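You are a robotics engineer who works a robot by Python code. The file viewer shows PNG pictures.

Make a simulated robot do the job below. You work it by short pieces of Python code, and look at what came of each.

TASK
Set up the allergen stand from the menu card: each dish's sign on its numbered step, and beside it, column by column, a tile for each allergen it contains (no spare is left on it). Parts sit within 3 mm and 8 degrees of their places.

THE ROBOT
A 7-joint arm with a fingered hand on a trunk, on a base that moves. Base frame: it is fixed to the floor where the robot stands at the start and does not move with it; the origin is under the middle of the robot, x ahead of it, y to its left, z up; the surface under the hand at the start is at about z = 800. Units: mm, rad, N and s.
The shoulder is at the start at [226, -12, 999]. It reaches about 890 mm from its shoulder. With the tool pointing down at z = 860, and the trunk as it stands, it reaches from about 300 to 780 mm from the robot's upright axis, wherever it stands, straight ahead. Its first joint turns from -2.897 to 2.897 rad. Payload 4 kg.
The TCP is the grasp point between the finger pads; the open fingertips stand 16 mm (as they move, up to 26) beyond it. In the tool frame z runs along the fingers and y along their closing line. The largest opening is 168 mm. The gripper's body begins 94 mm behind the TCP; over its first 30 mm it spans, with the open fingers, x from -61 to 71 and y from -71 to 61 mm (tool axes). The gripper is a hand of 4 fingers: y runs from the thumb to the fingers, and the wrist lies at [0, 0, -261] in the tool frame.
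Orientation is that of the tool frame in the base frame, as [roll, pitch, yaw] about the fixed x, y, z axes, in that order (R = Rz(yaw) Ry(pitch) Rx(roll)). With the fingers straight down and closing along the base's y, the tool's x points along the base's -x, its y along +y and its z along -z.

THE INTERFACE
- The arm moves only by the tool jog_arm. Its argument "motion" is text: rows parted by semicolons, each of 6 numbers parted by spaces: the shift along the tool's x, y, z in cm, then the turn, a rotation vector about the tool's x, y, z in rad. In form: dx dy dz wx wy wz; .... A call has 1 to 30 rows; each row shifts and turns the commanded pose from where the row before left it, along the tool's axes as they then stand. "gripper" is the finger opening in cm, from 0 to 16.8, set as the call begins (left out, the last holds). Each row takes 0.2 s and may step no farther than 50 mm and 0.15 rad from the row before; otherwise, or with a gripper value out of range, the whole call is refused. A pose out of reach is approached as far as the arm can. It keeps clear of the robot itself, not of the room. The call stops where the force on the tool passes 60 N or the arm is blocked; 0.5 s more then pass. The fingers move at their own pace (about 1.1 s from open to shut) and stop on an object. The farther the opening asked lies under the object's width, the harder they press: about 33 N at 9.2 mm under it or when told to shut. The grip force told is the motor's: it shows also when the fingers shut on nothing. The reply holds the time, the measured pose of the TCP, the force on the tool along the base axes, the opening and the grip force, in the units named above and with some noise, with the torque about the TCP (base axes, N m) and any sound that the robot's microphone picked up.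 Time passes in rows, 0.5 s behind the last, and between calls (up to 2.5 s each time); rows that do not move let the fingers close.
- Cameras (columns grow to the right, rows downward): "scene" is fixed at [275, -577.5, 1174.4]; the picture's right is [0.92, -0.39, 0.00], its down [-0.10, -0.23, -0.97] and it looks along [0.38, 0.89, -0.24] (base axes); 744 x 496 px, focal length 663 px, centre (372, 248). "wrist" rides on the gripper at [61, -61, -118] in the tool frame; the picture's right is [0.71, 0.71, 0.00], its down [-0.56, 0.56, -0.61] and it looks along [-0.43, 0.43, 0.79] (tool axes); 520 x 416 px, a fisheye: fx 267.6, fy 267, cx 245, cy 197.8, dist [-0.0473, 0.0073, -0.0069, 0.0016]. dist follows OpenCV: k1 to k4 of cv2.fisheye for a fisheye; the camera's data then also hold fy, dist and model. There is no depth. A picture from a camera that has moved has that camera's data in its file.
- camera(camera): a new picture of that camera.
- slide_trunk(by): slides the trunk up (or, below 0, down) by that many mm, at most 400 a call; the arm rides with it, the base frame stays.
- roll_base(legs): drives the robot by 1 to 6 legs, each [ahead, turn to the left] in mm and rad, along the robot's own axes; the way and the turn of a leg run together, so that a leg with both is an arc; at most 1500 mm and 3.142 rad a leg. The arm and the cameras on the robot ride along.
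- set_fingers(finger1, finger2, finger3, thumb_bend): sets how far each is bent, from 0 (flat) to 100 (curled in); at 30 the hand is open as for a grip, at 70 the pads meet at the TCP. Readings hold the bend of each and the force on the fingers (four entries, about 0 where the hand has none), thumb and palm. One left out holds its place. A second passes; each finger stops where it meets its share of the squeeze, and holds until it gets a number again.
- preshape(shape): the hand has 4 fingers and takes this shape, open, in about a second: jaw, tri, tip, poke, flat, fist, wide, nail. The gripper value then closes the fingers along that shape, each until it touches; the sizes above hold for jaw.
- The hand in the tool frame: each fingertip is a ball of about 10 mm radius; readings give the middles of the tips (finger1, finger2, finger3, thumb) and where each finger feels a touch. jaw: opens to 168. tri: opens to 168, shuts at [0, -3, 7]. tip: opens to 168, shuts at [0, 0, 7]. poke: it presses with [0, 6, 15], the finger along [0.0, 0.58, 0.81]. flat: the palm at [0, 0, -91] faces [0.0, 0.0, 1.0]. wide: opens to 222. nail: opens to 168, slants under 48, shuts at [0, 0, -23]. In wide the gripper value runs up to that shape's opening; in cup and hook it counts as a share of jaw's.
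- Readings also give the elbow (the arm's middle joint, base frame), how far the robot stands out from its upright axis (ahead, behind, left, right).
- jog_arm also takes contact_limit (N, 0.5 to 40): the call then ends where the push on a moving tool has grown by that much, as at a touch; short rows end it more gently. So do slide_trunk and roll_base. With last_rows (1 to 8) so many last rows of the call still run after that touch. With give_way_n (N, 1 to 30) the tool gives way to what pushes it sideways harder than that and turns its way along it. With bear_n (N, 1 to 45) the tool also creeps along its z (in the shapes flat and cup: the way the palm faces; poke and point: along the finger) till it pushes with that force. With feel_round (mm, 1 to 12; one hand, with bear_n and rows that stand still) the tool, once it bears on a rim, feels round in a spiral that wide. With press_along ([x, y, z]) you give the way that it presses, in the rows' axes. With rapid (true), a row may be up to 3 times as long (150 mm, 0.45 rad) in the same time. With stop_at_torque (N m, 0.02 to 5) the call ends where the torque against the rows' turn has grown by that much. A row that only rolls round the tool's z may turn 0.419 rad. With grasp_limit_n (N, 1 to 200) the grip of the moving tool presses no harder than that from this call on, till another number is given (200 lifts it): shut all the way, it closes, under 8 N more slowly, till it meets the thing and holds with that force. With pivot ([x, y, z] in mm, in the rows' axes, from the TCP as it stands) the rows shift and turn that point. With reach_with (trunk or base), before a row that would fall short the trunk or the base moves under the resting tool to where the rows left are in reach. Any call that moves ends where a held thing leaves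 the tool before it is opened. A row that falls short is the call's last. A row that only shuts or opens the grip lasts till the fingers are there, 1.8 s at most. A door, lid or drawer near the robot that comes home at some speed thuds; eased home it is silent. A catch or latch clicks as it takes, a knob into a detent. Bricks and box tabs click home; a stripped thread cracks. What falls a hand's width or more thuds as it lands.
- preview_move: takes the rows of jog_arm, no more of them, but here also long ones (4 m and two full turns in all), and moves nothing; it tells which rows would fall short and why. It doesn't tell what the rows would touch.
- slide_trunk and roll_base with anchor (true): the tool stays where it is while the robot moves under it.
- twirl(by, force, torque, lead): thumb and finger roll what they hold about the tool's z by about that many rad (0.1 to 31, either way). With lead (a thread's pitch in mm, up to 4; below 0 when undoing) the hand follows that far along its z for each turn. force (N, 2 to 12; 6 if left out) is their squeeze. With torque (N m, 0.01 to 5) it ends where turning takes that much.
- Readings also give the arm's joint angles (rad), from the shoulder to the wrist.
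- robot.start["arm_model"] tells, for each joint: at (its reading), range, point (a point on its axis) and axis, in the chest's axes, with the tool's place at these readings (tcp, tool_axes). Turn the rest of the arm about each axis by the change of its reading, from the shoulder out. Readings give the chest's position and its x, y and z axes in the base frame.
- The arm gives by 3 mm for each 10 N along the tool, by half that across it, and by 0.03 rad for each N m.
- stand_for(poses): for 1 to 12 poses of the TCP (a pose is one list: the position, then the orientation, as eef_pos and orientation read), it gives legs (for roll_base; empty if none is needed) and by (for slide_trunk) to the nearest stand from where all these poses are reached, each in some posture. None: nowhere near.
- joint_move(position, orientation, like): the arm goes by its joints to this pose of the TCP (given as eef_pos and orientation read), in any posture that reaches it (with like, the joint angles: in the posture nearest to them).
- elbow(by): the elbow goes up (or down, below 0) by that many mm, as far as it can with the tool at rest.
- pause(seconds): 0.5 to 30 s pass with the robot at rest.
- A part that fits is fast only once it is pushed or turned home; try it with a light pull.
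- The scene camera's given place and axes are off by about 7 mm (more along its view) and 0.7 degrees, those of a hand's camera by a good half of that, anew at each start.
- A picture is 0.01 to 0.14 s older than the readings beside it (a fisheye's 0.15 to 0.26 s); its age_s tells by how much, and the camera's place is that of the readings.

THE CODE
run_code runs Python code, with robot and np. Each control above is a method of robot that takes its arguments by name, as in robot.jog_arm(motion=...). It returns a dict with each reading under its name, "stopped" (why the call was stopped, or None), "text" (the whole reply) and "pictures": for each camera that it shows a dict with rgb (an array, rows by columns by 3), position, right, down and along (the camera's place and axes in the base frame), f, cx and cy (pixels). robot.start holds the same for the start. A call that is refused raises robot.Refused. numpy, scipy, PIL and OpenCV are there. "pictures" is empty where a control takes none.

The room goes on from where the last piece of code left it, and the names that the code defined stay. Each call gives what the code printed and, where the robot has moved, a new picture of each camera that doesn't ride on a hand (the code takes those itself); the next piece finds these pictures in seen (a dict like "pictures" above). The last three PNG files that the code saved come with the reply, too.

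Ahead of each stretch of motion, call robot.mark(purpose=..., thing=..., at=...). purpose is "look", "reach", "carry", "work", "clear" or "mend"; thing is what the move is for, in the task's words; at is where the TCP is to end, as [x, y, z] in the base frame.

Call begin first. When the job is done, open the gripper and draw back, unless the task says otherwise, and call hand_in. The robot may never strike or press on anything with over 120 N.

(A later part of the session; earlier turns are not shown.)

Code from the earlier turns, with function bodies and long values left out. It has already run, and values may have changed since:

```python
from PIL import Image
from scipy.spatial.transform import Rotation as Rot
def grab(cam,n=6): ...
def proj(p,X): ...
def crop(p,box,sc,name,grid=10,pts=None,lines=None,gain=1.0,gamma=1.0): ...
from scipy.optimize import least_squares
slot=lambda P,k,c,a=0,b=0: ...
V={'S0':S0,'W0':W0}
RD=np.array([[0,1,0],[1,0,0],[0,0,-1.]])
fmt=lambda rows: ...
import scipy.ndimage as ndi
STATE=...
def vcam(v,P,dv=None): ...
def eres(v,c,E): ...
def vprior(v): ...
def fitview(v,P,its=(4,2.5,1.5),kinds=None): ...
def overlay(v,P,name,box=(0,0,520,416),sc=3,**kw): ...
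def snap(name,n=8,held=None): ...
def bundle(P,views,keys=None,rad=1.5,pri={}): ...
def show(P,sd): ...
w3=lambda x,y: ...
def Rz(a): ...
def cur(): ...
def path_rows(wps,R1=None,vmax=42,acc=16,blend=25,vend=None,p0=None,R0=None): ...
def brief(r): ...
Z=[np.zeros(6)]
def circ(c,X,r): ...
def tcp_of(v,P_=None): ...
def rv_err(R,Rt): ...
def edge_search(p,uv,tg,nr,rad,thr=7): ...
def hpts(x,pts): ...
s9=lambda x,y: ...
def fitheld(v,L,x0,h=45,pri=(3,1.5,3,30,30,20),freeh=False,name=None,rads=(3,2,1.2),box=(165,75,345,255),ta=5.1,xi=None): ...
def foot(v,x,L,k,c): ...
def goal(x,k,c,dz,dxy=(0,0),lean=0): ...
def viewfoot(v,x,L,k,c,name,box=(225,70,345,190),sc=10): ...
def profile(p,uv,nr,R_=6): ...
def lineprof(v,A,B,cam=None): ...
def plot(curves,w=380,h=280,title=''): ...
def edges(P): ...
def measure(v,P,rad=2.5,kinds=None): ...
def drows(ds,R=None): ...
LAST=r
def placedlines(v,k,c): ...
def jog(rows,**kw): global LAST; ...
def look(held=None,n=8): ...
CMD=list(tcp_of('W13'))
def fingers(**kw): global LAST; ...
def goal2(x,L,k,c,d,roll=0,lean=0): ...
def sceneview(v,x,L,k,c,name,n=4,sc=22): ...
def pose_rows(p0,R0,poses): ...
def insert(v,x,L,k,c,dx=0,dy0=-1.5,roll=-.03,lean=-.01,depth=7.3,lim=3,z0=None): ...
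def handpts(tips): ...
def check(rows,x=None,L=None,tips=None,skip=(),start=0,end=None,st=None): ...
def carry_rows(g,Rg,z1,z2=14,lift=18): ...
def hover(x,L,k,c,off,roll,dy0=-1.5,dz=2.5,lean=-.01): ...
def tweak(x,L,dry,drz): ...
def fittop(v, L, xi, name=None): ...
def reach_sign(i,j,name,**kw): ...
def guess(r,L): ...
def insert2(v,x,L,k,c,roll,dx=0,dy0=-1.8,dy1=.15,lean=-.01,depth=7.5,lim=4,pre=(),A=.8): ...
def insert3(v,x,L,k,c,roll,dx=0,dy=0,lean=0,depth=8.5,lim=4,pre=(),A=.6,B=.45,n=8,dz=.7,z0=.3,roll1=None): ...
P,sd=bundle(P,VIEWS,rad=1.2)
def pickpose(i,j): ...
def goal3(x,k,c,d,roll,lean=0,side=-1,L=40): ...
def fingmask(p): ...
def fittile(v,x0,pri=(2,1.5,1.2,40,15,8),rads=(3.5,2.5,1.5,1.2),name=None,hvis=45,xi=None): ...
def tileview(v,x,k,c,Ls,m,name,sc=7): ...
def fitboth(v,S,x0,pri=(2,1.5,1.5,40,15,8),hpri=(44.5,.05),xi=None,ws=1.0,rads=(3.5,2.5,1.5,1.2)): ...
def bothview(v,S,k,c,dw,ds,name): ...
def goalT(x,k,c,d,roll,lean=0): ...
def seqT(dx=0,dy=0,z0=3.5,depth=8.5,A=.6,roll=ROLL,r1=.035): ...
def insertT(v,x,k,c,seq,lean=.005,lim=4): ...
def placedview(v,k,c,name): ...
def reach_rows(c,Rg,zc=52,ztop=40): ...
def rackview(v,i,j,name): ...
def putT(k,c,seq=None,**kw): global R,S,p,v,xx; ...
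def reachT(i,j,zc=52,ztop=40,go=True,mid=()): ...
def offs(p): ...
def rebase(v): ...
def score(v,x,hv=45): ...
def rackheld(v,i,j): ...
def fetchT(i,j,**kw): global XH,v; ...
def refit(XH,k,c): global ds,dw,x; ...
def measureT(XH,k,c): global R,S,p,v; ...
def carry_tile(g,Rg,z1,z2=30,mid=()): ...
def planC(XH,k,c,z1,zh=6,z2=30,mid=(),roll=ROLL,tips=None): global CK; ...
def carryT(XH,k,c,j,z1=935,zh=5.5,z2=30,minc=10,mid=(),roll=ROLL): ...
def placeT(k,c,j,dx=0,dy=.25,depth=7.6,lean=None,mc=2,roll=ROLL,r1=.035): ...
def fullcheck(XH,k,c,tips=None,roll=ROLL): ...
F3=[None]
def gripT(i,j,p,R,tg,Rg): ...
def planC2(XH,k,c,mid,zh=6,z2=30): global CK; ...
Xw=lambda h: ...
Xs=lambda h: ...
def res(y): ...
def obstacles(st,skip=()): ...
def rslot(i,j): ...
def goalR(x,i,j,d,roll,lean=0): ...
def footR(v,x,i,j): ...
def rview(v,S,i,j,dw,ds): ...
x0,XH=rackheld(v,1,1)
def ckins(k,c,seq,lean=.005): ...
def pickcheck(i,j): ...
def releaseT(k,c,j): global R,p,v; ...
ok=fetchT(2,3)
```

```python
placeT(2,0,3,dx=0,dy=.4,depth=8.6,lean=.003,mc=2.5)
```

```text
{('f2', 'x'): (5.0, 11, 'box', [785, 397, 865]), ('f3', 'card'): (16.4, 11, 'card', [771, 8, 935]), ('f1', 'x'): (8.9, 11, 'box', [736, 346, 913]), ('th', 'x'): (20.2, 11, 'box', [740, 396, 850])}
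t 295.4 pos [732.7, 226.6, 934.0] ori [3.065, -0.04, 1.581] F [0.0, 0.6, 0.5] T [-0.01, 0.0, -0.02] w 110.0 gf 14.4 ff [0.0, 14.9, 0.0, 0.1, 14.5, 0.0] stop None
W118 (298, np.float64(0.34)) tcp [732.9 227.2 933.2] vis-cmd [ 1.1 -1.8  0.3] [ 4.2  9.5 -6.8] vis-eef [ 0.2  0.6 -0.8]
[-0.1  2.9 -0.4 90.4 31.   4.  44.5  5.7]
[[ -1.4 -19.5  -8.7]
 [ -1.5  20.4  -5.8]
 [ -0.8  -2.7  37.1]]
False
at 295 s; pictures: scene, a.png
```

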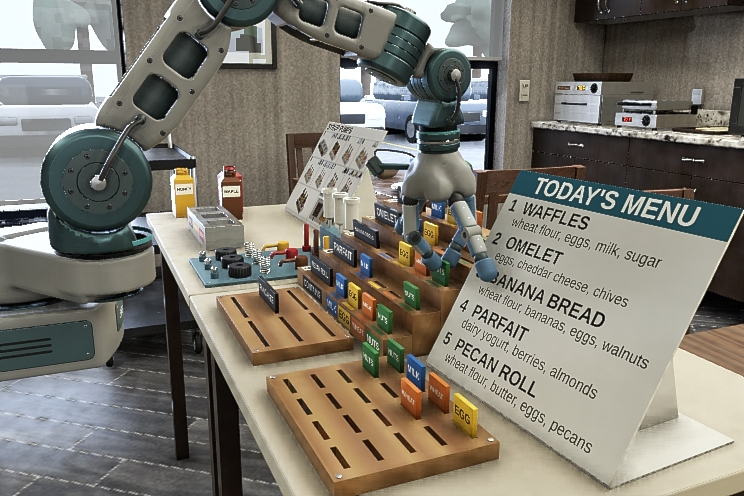

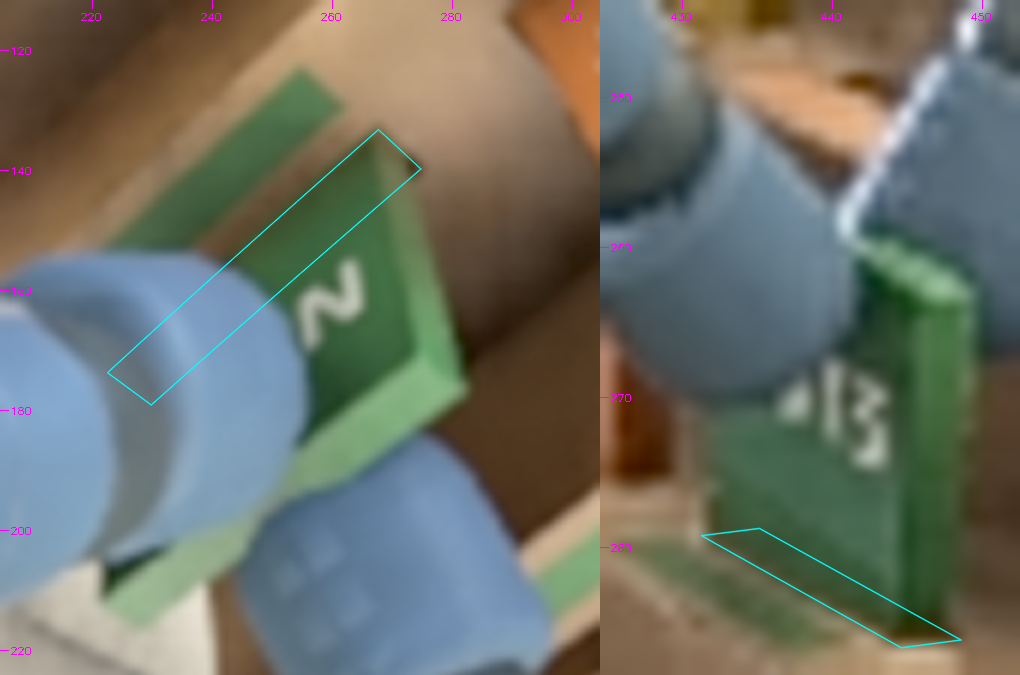

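```python
releaseT(2,0,3)
```

```text
t 296.3 pos [732.5, 226.4, 934.0] ori [3.067, -0.04, 1.581] F [-0.2, 0.5, 0.6] T [-0.02, 0.02, -0.03] w 111.4 gf 0.1 ff [0.0, 0.0, 0.1, 0.0, 0.0, 0.1] stop None
[5.0, 68.0, 5.0, 67.0] [[123.7, -0.2, -11.9], [0.2, 13.1, 6.5], [-124.1, 1.1, -13.1], [0.5, -17.7, 7.4]] None
W119 (295, np.float64(0.32)) tcp [733.  227.  933.1] vis-cmd [ 1.2 -1.9  0.1] [ 2.9 11.2 -6.9] vis-eef [ 0.5  0.6 -0.9]
at 296 s; pictures: scene, b.png
```

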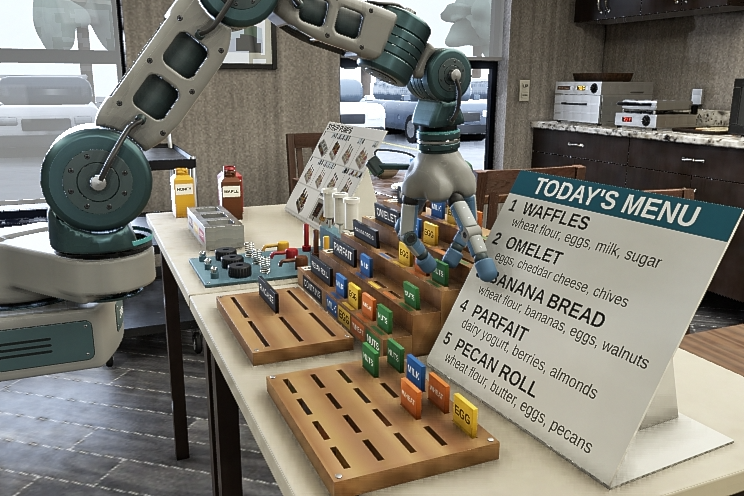

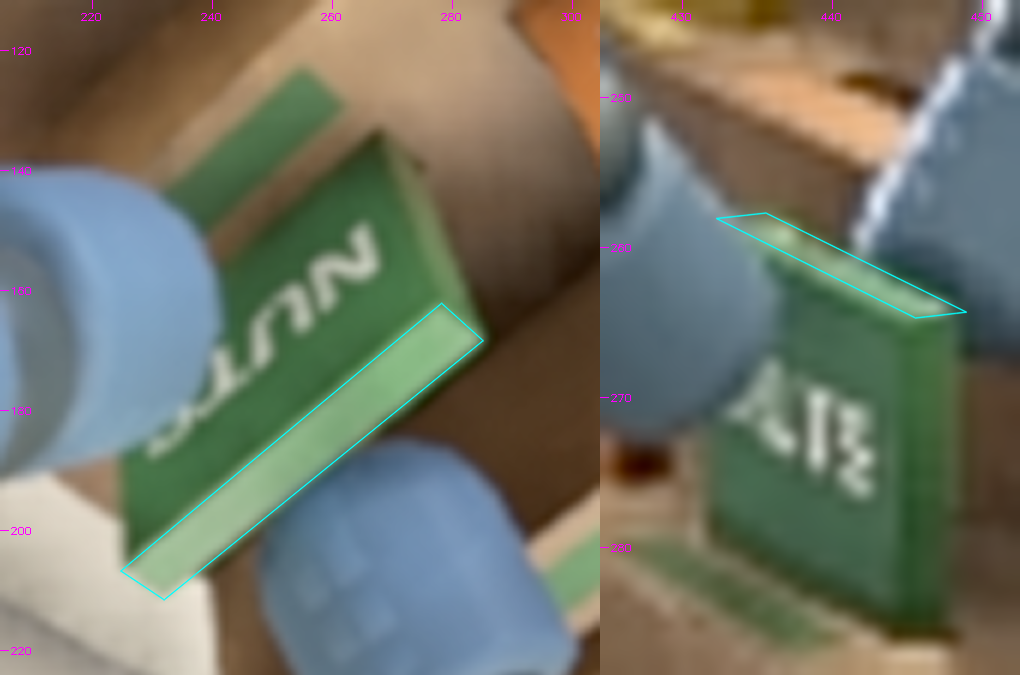

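```python
p0,R0=CMD[0].copy(),CMD[1].copy(); up=p0+[.7,0,12]; mid=np.array([690.,255,1010]); end=np.array([590.,330,1060])
Rend=Rot.from_euler('y',-.12).as_matrix()@RD
a=path_rows([up],R0,p0=p0,R0=R0,vmax=8,acc=8); b=path_rows([p0+[-5,0,40],mid,end],Rend,p0=up,R0=R0,blend=[18,40],vmax=40)
n=len(b)//2+1; print(len(b),check(a+b,start=len(a)+1), robot.preview_move(motion=fmt(a+b))['text'][:80])
robot.mark(purpose='clear',thing='allergen stand',at=end.tolist())
jog(a+b[:n]); jog(b[n:]+Z+Z+Z,gripper=9)
print(LAST['bend'],LAST['fingertips'],LAST['width'])
v,p,R=look(); S=grab('scene',8); cs=vcam('S0',P)
Lw=sum([placedlines(v,k_,c_) for k_,c_ in STATE['placed']],[]); Ls=sum([placedlines(cs,k_,c_) for k_,c_ in STATE['placed']],[])
_=crop(S,(290,175,500,360),6,'a.png',gamma=.8); _=crop(S,(290,175,500,360),6,'b.png',gamma=.8,lines=Ls); _=crop(V[v],(100,20,520,416),3,'c.png',gamma=.8,lines=Lw)
print(sorted(STATE['placed']),len(STATE['placed']))
```

```text
8 {('f2', 'x'): (14.7, 4, 'box', [737, 230, 913]), ('th', 'x'): (20.5, 4, 'box', [737, 230, 913])} every row is in reach
fingertips at the last pose, as now bent (base frame): [[5
t 298.5 pos [645.9, 289.0, 1033.5] ori [3.037, -0.01, 1.578] F [-0.6, -0.1, -0.7] T [0.01, 0.05, 0.01] w 111.3 gf 0.0 ff [0.0, 0.1, 0.1, 0.1, 0.1, 0.1] stop None
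t 299.8 pos [593.3, 329.1, 1061.5] ori [3.025, 0.003, 1.568] F [1.0, 1.0, 0.2] T [0.01, -0.04, 0.0] w 89.3 gf 0.1 ff [0.0, 0.1, 0.1, 0.1, 0.0, 0.0] stop None
[5.0, 49.0, 5.0, 49.0] [[123.7, -0.2, -11.9], [0.2, 53.8, 7.0], [-124.1, 1.1, -13.1], [0.3, -54.1, 7.4]] 89.3
W120 (371, np.float64(0.25)) tcp [ 593.1  330.1 1061. ] vis-cmd [3.1 0.1 1. ] [-3.2  2.1 -1.8] vis-eef [-0.2  1.  -0.5]
[(0, 0), (0, 1), (0, 2), (0, 3), (0, 4), (1, 0), (1, 3), (1, 4), (2, 0), (2, 1), (2, 2), (2, 4), (3, 2), (3, 3), (3, 4), (4, 1), (4, 2), (4, 3), (4, 4)] 19
at 300 s; pictures: scene, a.png, b.png, c.png
```

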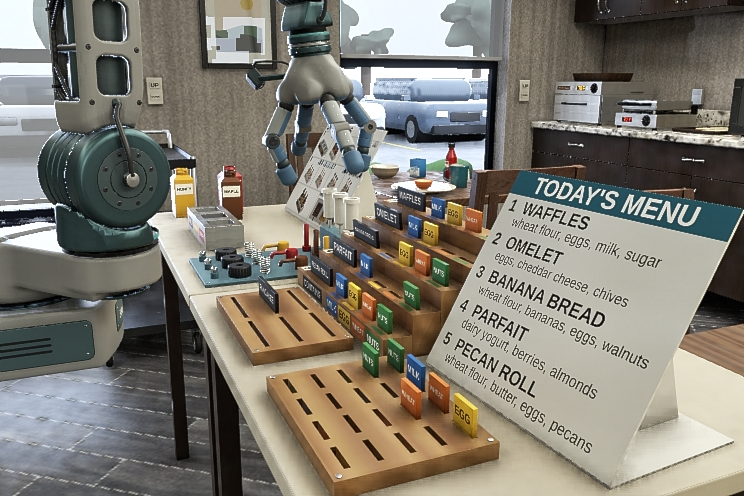

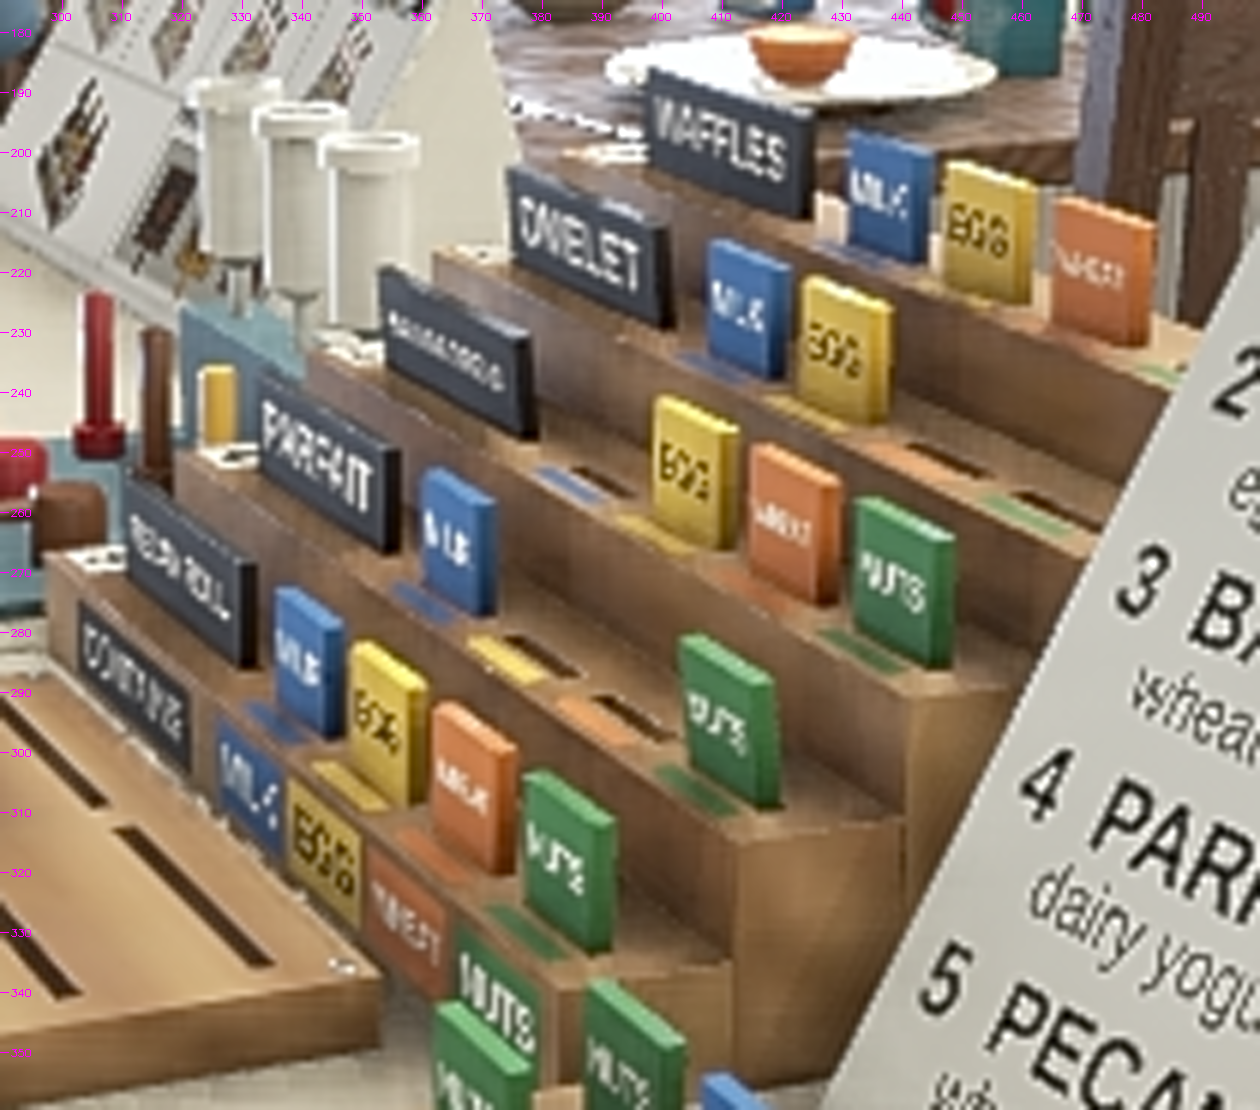

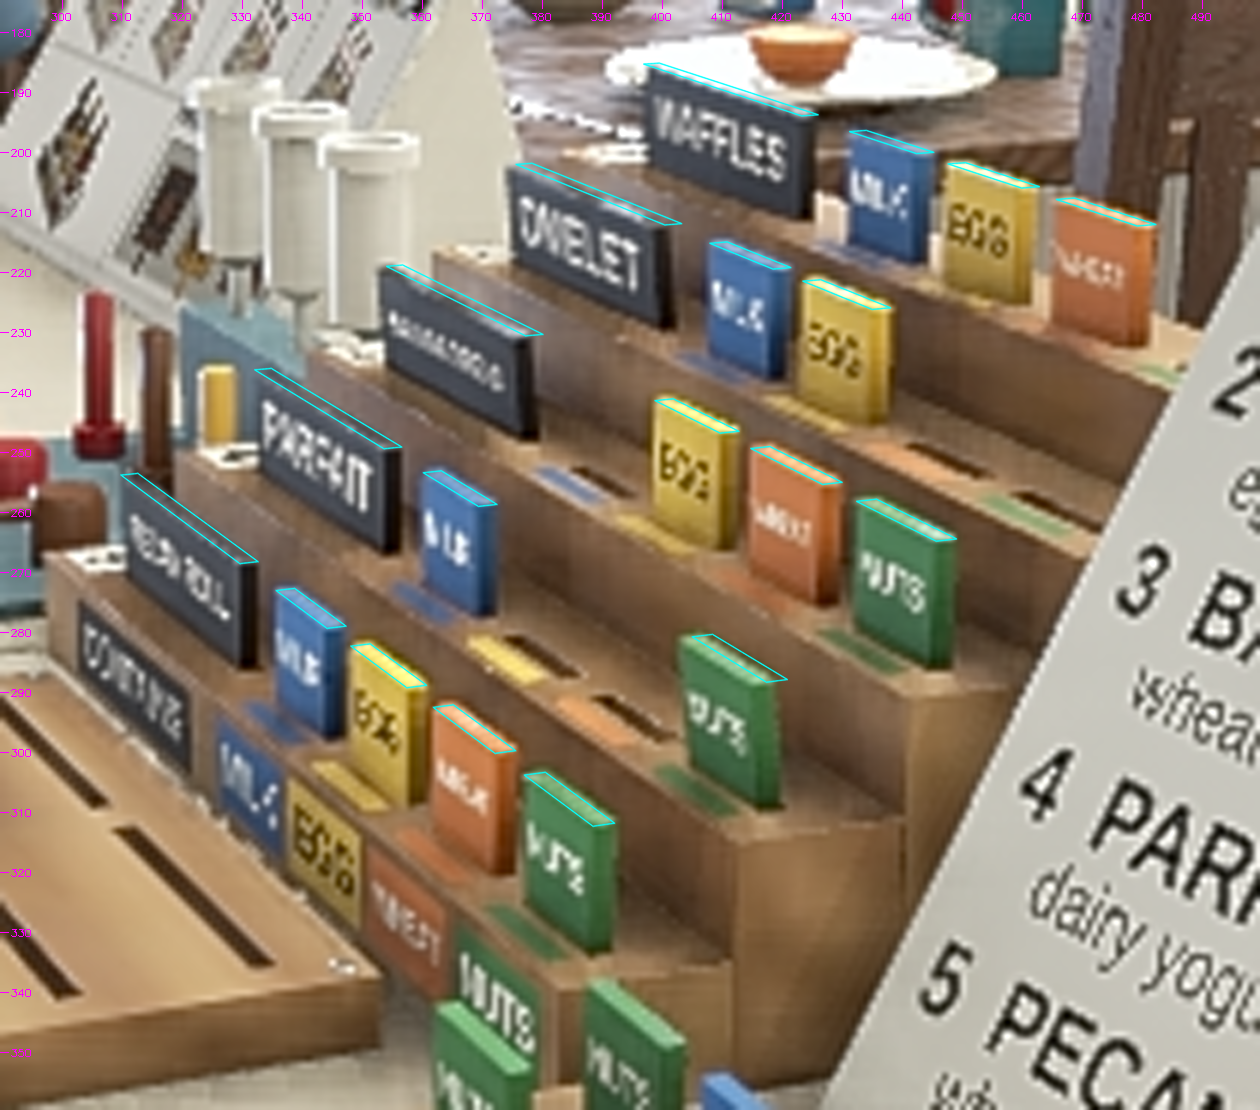

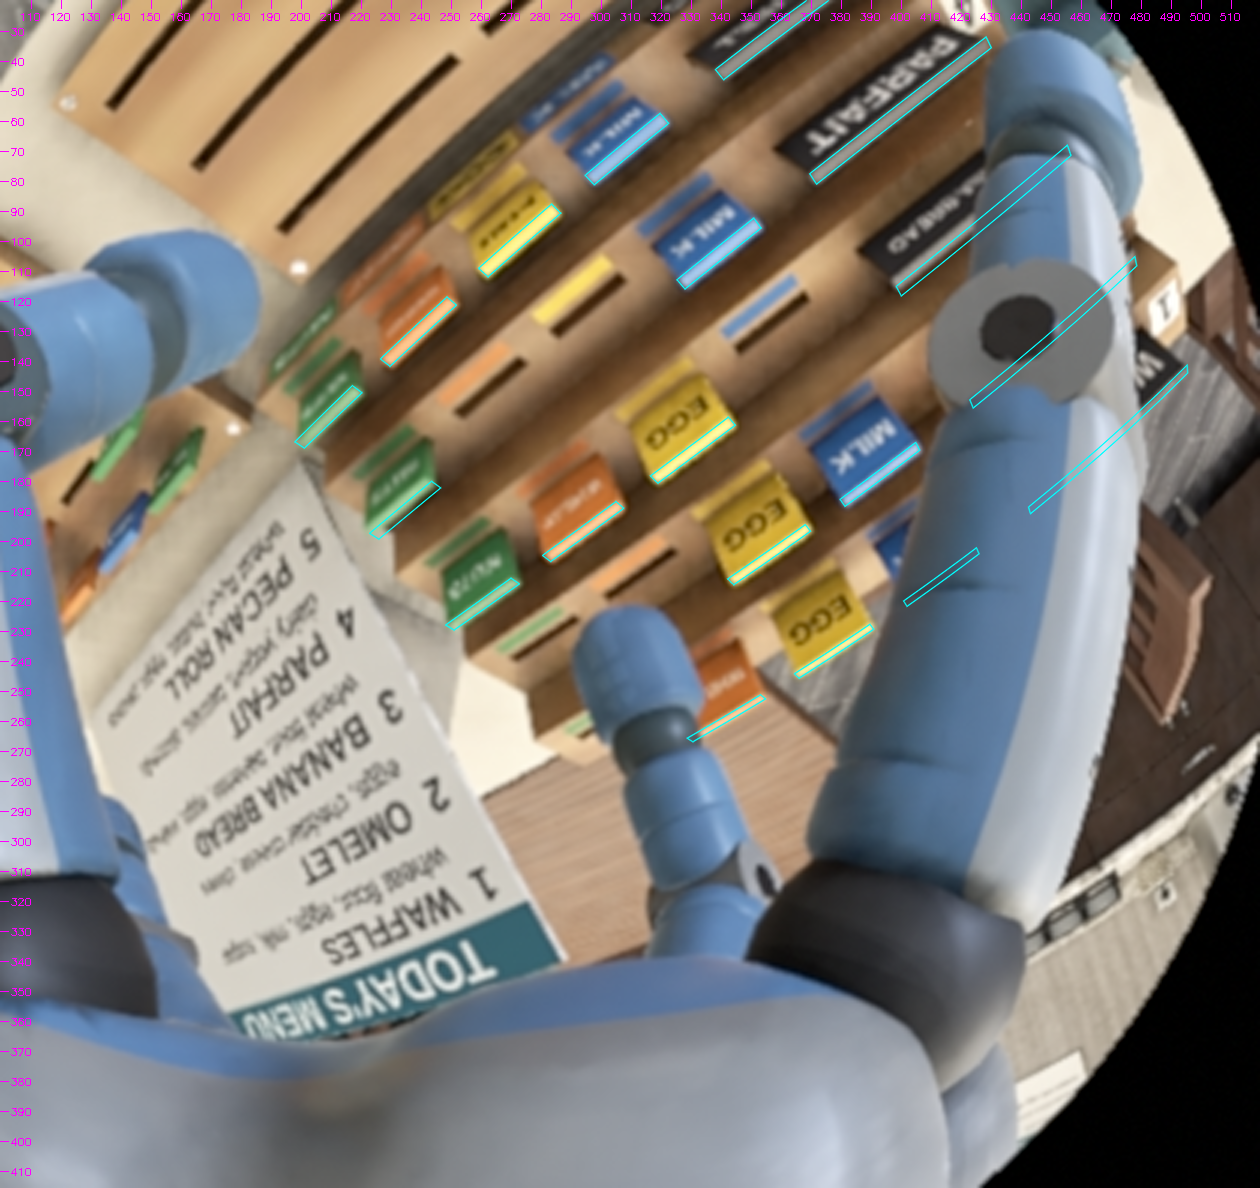

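```python
def measure_part(k,c):
    a=55 if c==4 else 20; o=slot(P,k,c); Rk=Rz(P['ka'])
    Sg=np.array([((-3,-a,4),(-3,-a,32)),((3,-a,4),(3,-a,32)),((-3,-a+2,33),(-3,a-2,33)),((3,-a+2,33),(3,a-2,33)),((-3,a,4),(-3,a,32))],float)
    def pts(y,ei,sv):
        X=Sg[ei,0]*(1-sv)+Sg[ei,1]*sv; Rl=Rot.from_euler('y',y[1]/1000).as_matrix(); return proj(cs,o+(X@Rl.T+[y[0],0,y[2]])@Rk.T)
    best=None
    for l0 in (0,-80):
        y=np.array([0.,l0,0]); 
        for rad in (1.5,1.2,1.0):
            ei=np.repeat(np.arange(5),8); sv=np.tile(np.linspace(.08,.92,8),5)[:,None]; uv=pts(y,ei,sv); tg=pts(y,ei,sv+.01)-uv; tg/=np.linalg.norm(tg,axis=1)[:,None]; nr=np.c_[-tg[:,1],tg[:,0]]
            off,good,w=edge_search(S,uv,tg,nr,rad,4); m=uv+off[:,None]*nr
            o_=least_squares(lambda q:np.r_[(((pts(q,ei,sv)-m)*nr).sum(1)*w*good)/.3,q[0]/.6],y,loss='soft_l1',x_scale=[1,30,1]); y=o_.x
        sc=(good*w*np.exp(-.5*(((pts(y,ei,sv)-m)*nr).sum(1)/.5)**2)).sum()
        if best is None or sc>best[0]: best=(sc,y)
    y=best[1]; return round(y[0]+10.5*y[1]/1000,1),round(np.degrees(y[1]/1000),1),round(y[2],1)
for k_,c_ in sorted(STATE['placed']): print('step',5-k_,['nuts','wheat','egg','milk','sign'][c_],'centre dx, lean deg, dz',measure_part(k_,c_))
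S0=robot.start['pictures']['scene']['rgb'].astype(float); D=np.abs(ndi.gaussian_filter(S['rgb']*S0.mean()/S['rgb'].mean()-S0,(1,1,0))).max(2)
Image.fromarray(np.vstack([S0.astype(np.uint8),np.repeat(np.clip(D*4,0,255)[...,None],3,2).astype(np.uint8)])).save('a.png')
_=crop(S,(430,165,744,490),4,'b.png')
```

```text
step 5 nuts centre dx, lean deg, dz (np.float64(0.4), np.float64(0.8), np.float64(-0.0))
step 5 wheat centre dx, lean deg, dz (np.float64(0.2), np.float64(0.4), np.float64(0.3))
step 5 egg centre dx, lean deg, dz (np.float64(0.5), np.float64(-1.4), np.float64(0.3))
step 5 milk centre dx, lean deg, dz (np.float64(0.0), np.float64(0.4), np.float64(-0.0))
step 5 sign centre dx, lean deg, dz (np.float64(0.1), np.float64(-0.7), np.float64(-0.1))
step 4 nuts centre dx, lean deg, dz (np.float64(-1.5), np.float64(-5.3), np.float64(0.2))
step 4 milk centre dx, lean deg, dz (np.float64(0.2), np.float64(-0.9), np.float64(0.4))
step 4 sign centre dx, lean deg, dz (np.float64(0.1), np.float64(0.3), np.float64(0.6))
step 3 nuts centre dx, lean deg, dz (np.float64(-0.1), np.float64(1.0), np.float64(0.1))
step 3 wheat centre dx, lean deg, dz (np.float64(-0.0), np.float64(-0.4), np.float64(0.4))
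step 3 egg centre dx, lean deg, dz (np.float64(0.2), np.float64(-0.5), np.float64(0.2))
step 3 sign centre dx, lean deg, dz (np.float64(-1.5), np.float64(-5.6), np.float64(-0.2))
step 2 egg centre dx, lean deg, dz (np.float64(-0.2), np.float64(-0.4), np.float64(0.3))
step 2 milk centre dx, lean deg, dz (np.float64(0.0), np.float64(0.9), np.float64(0.0))
step 2 sign centre dx, lean deg, dz (np.float64(-1.8), np.float64(-5.8), np.float64(0.2))
step 1 wheat centre dx, lean deg, dz (np.float64(-0.1), np.float64(1.1), np.float64(-0.0))
step 1 egg centre dx, lean deg, dz (np.float64(-1.1), np.float64(-0.5), np.float64(0.4))
step 1 milk centre dx, lean deg, dz (np.float64(-0.4), np.float64(-0.2), np.float64(0.6))
step 1 sign centre dx, lean deg, dz (np.float64(-0.2), np.float64(1.3), np.float64(-1.2))
at 300 s; pictures: a.png, b.png
```

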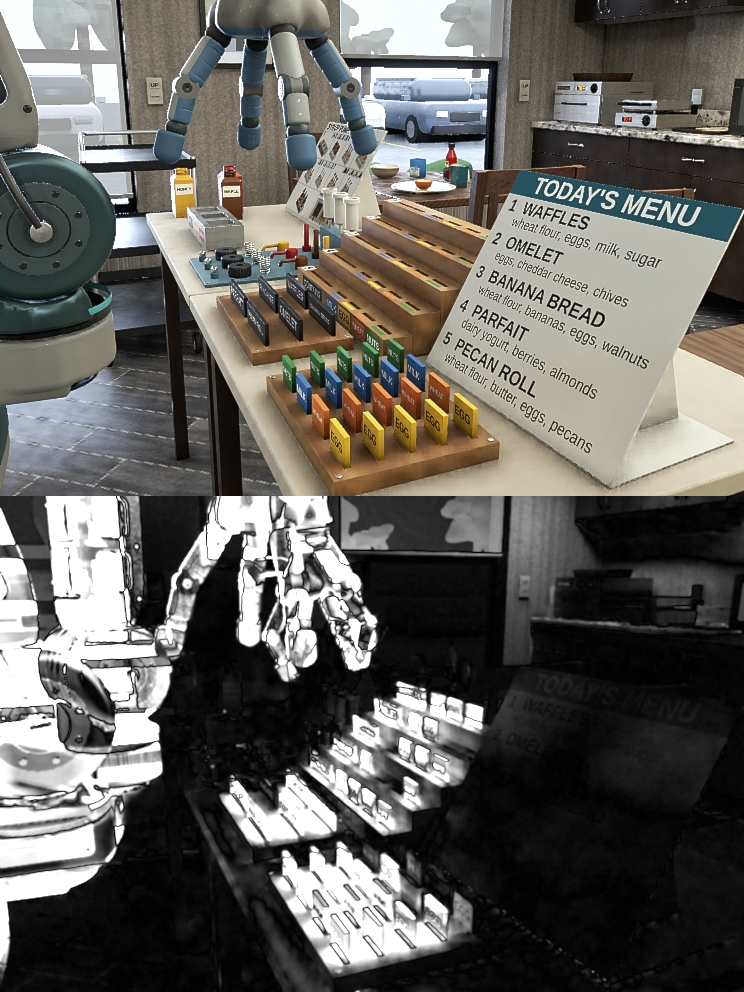

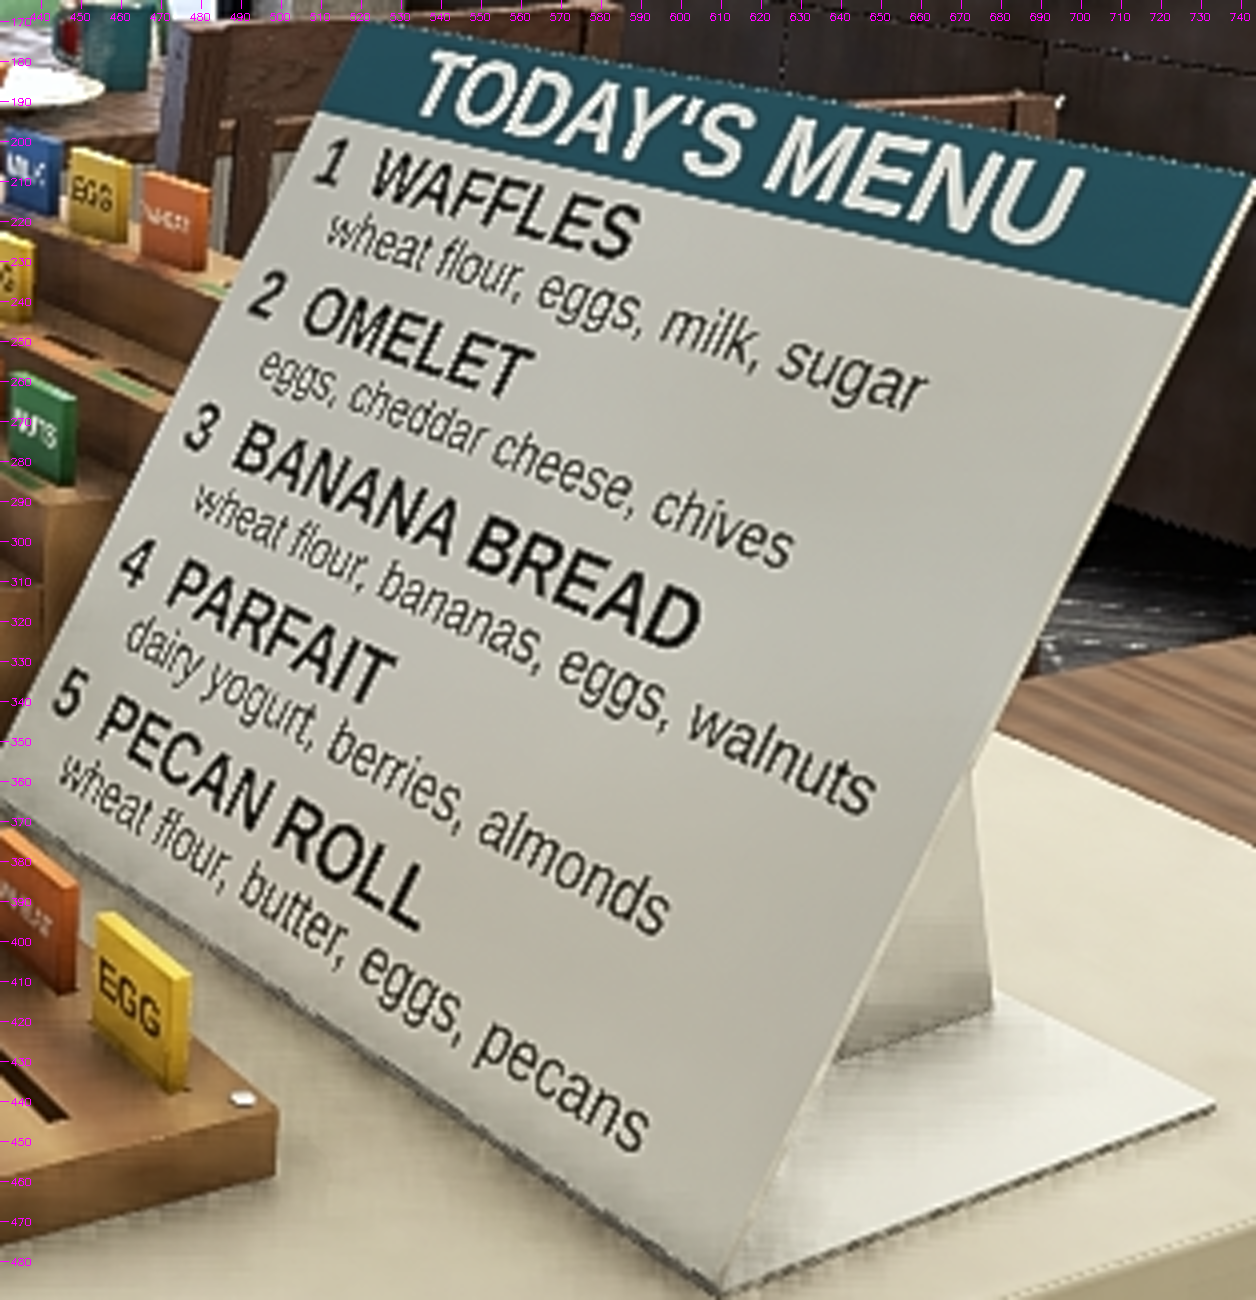

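Request:
hand_in()

```text
Handed in.
```

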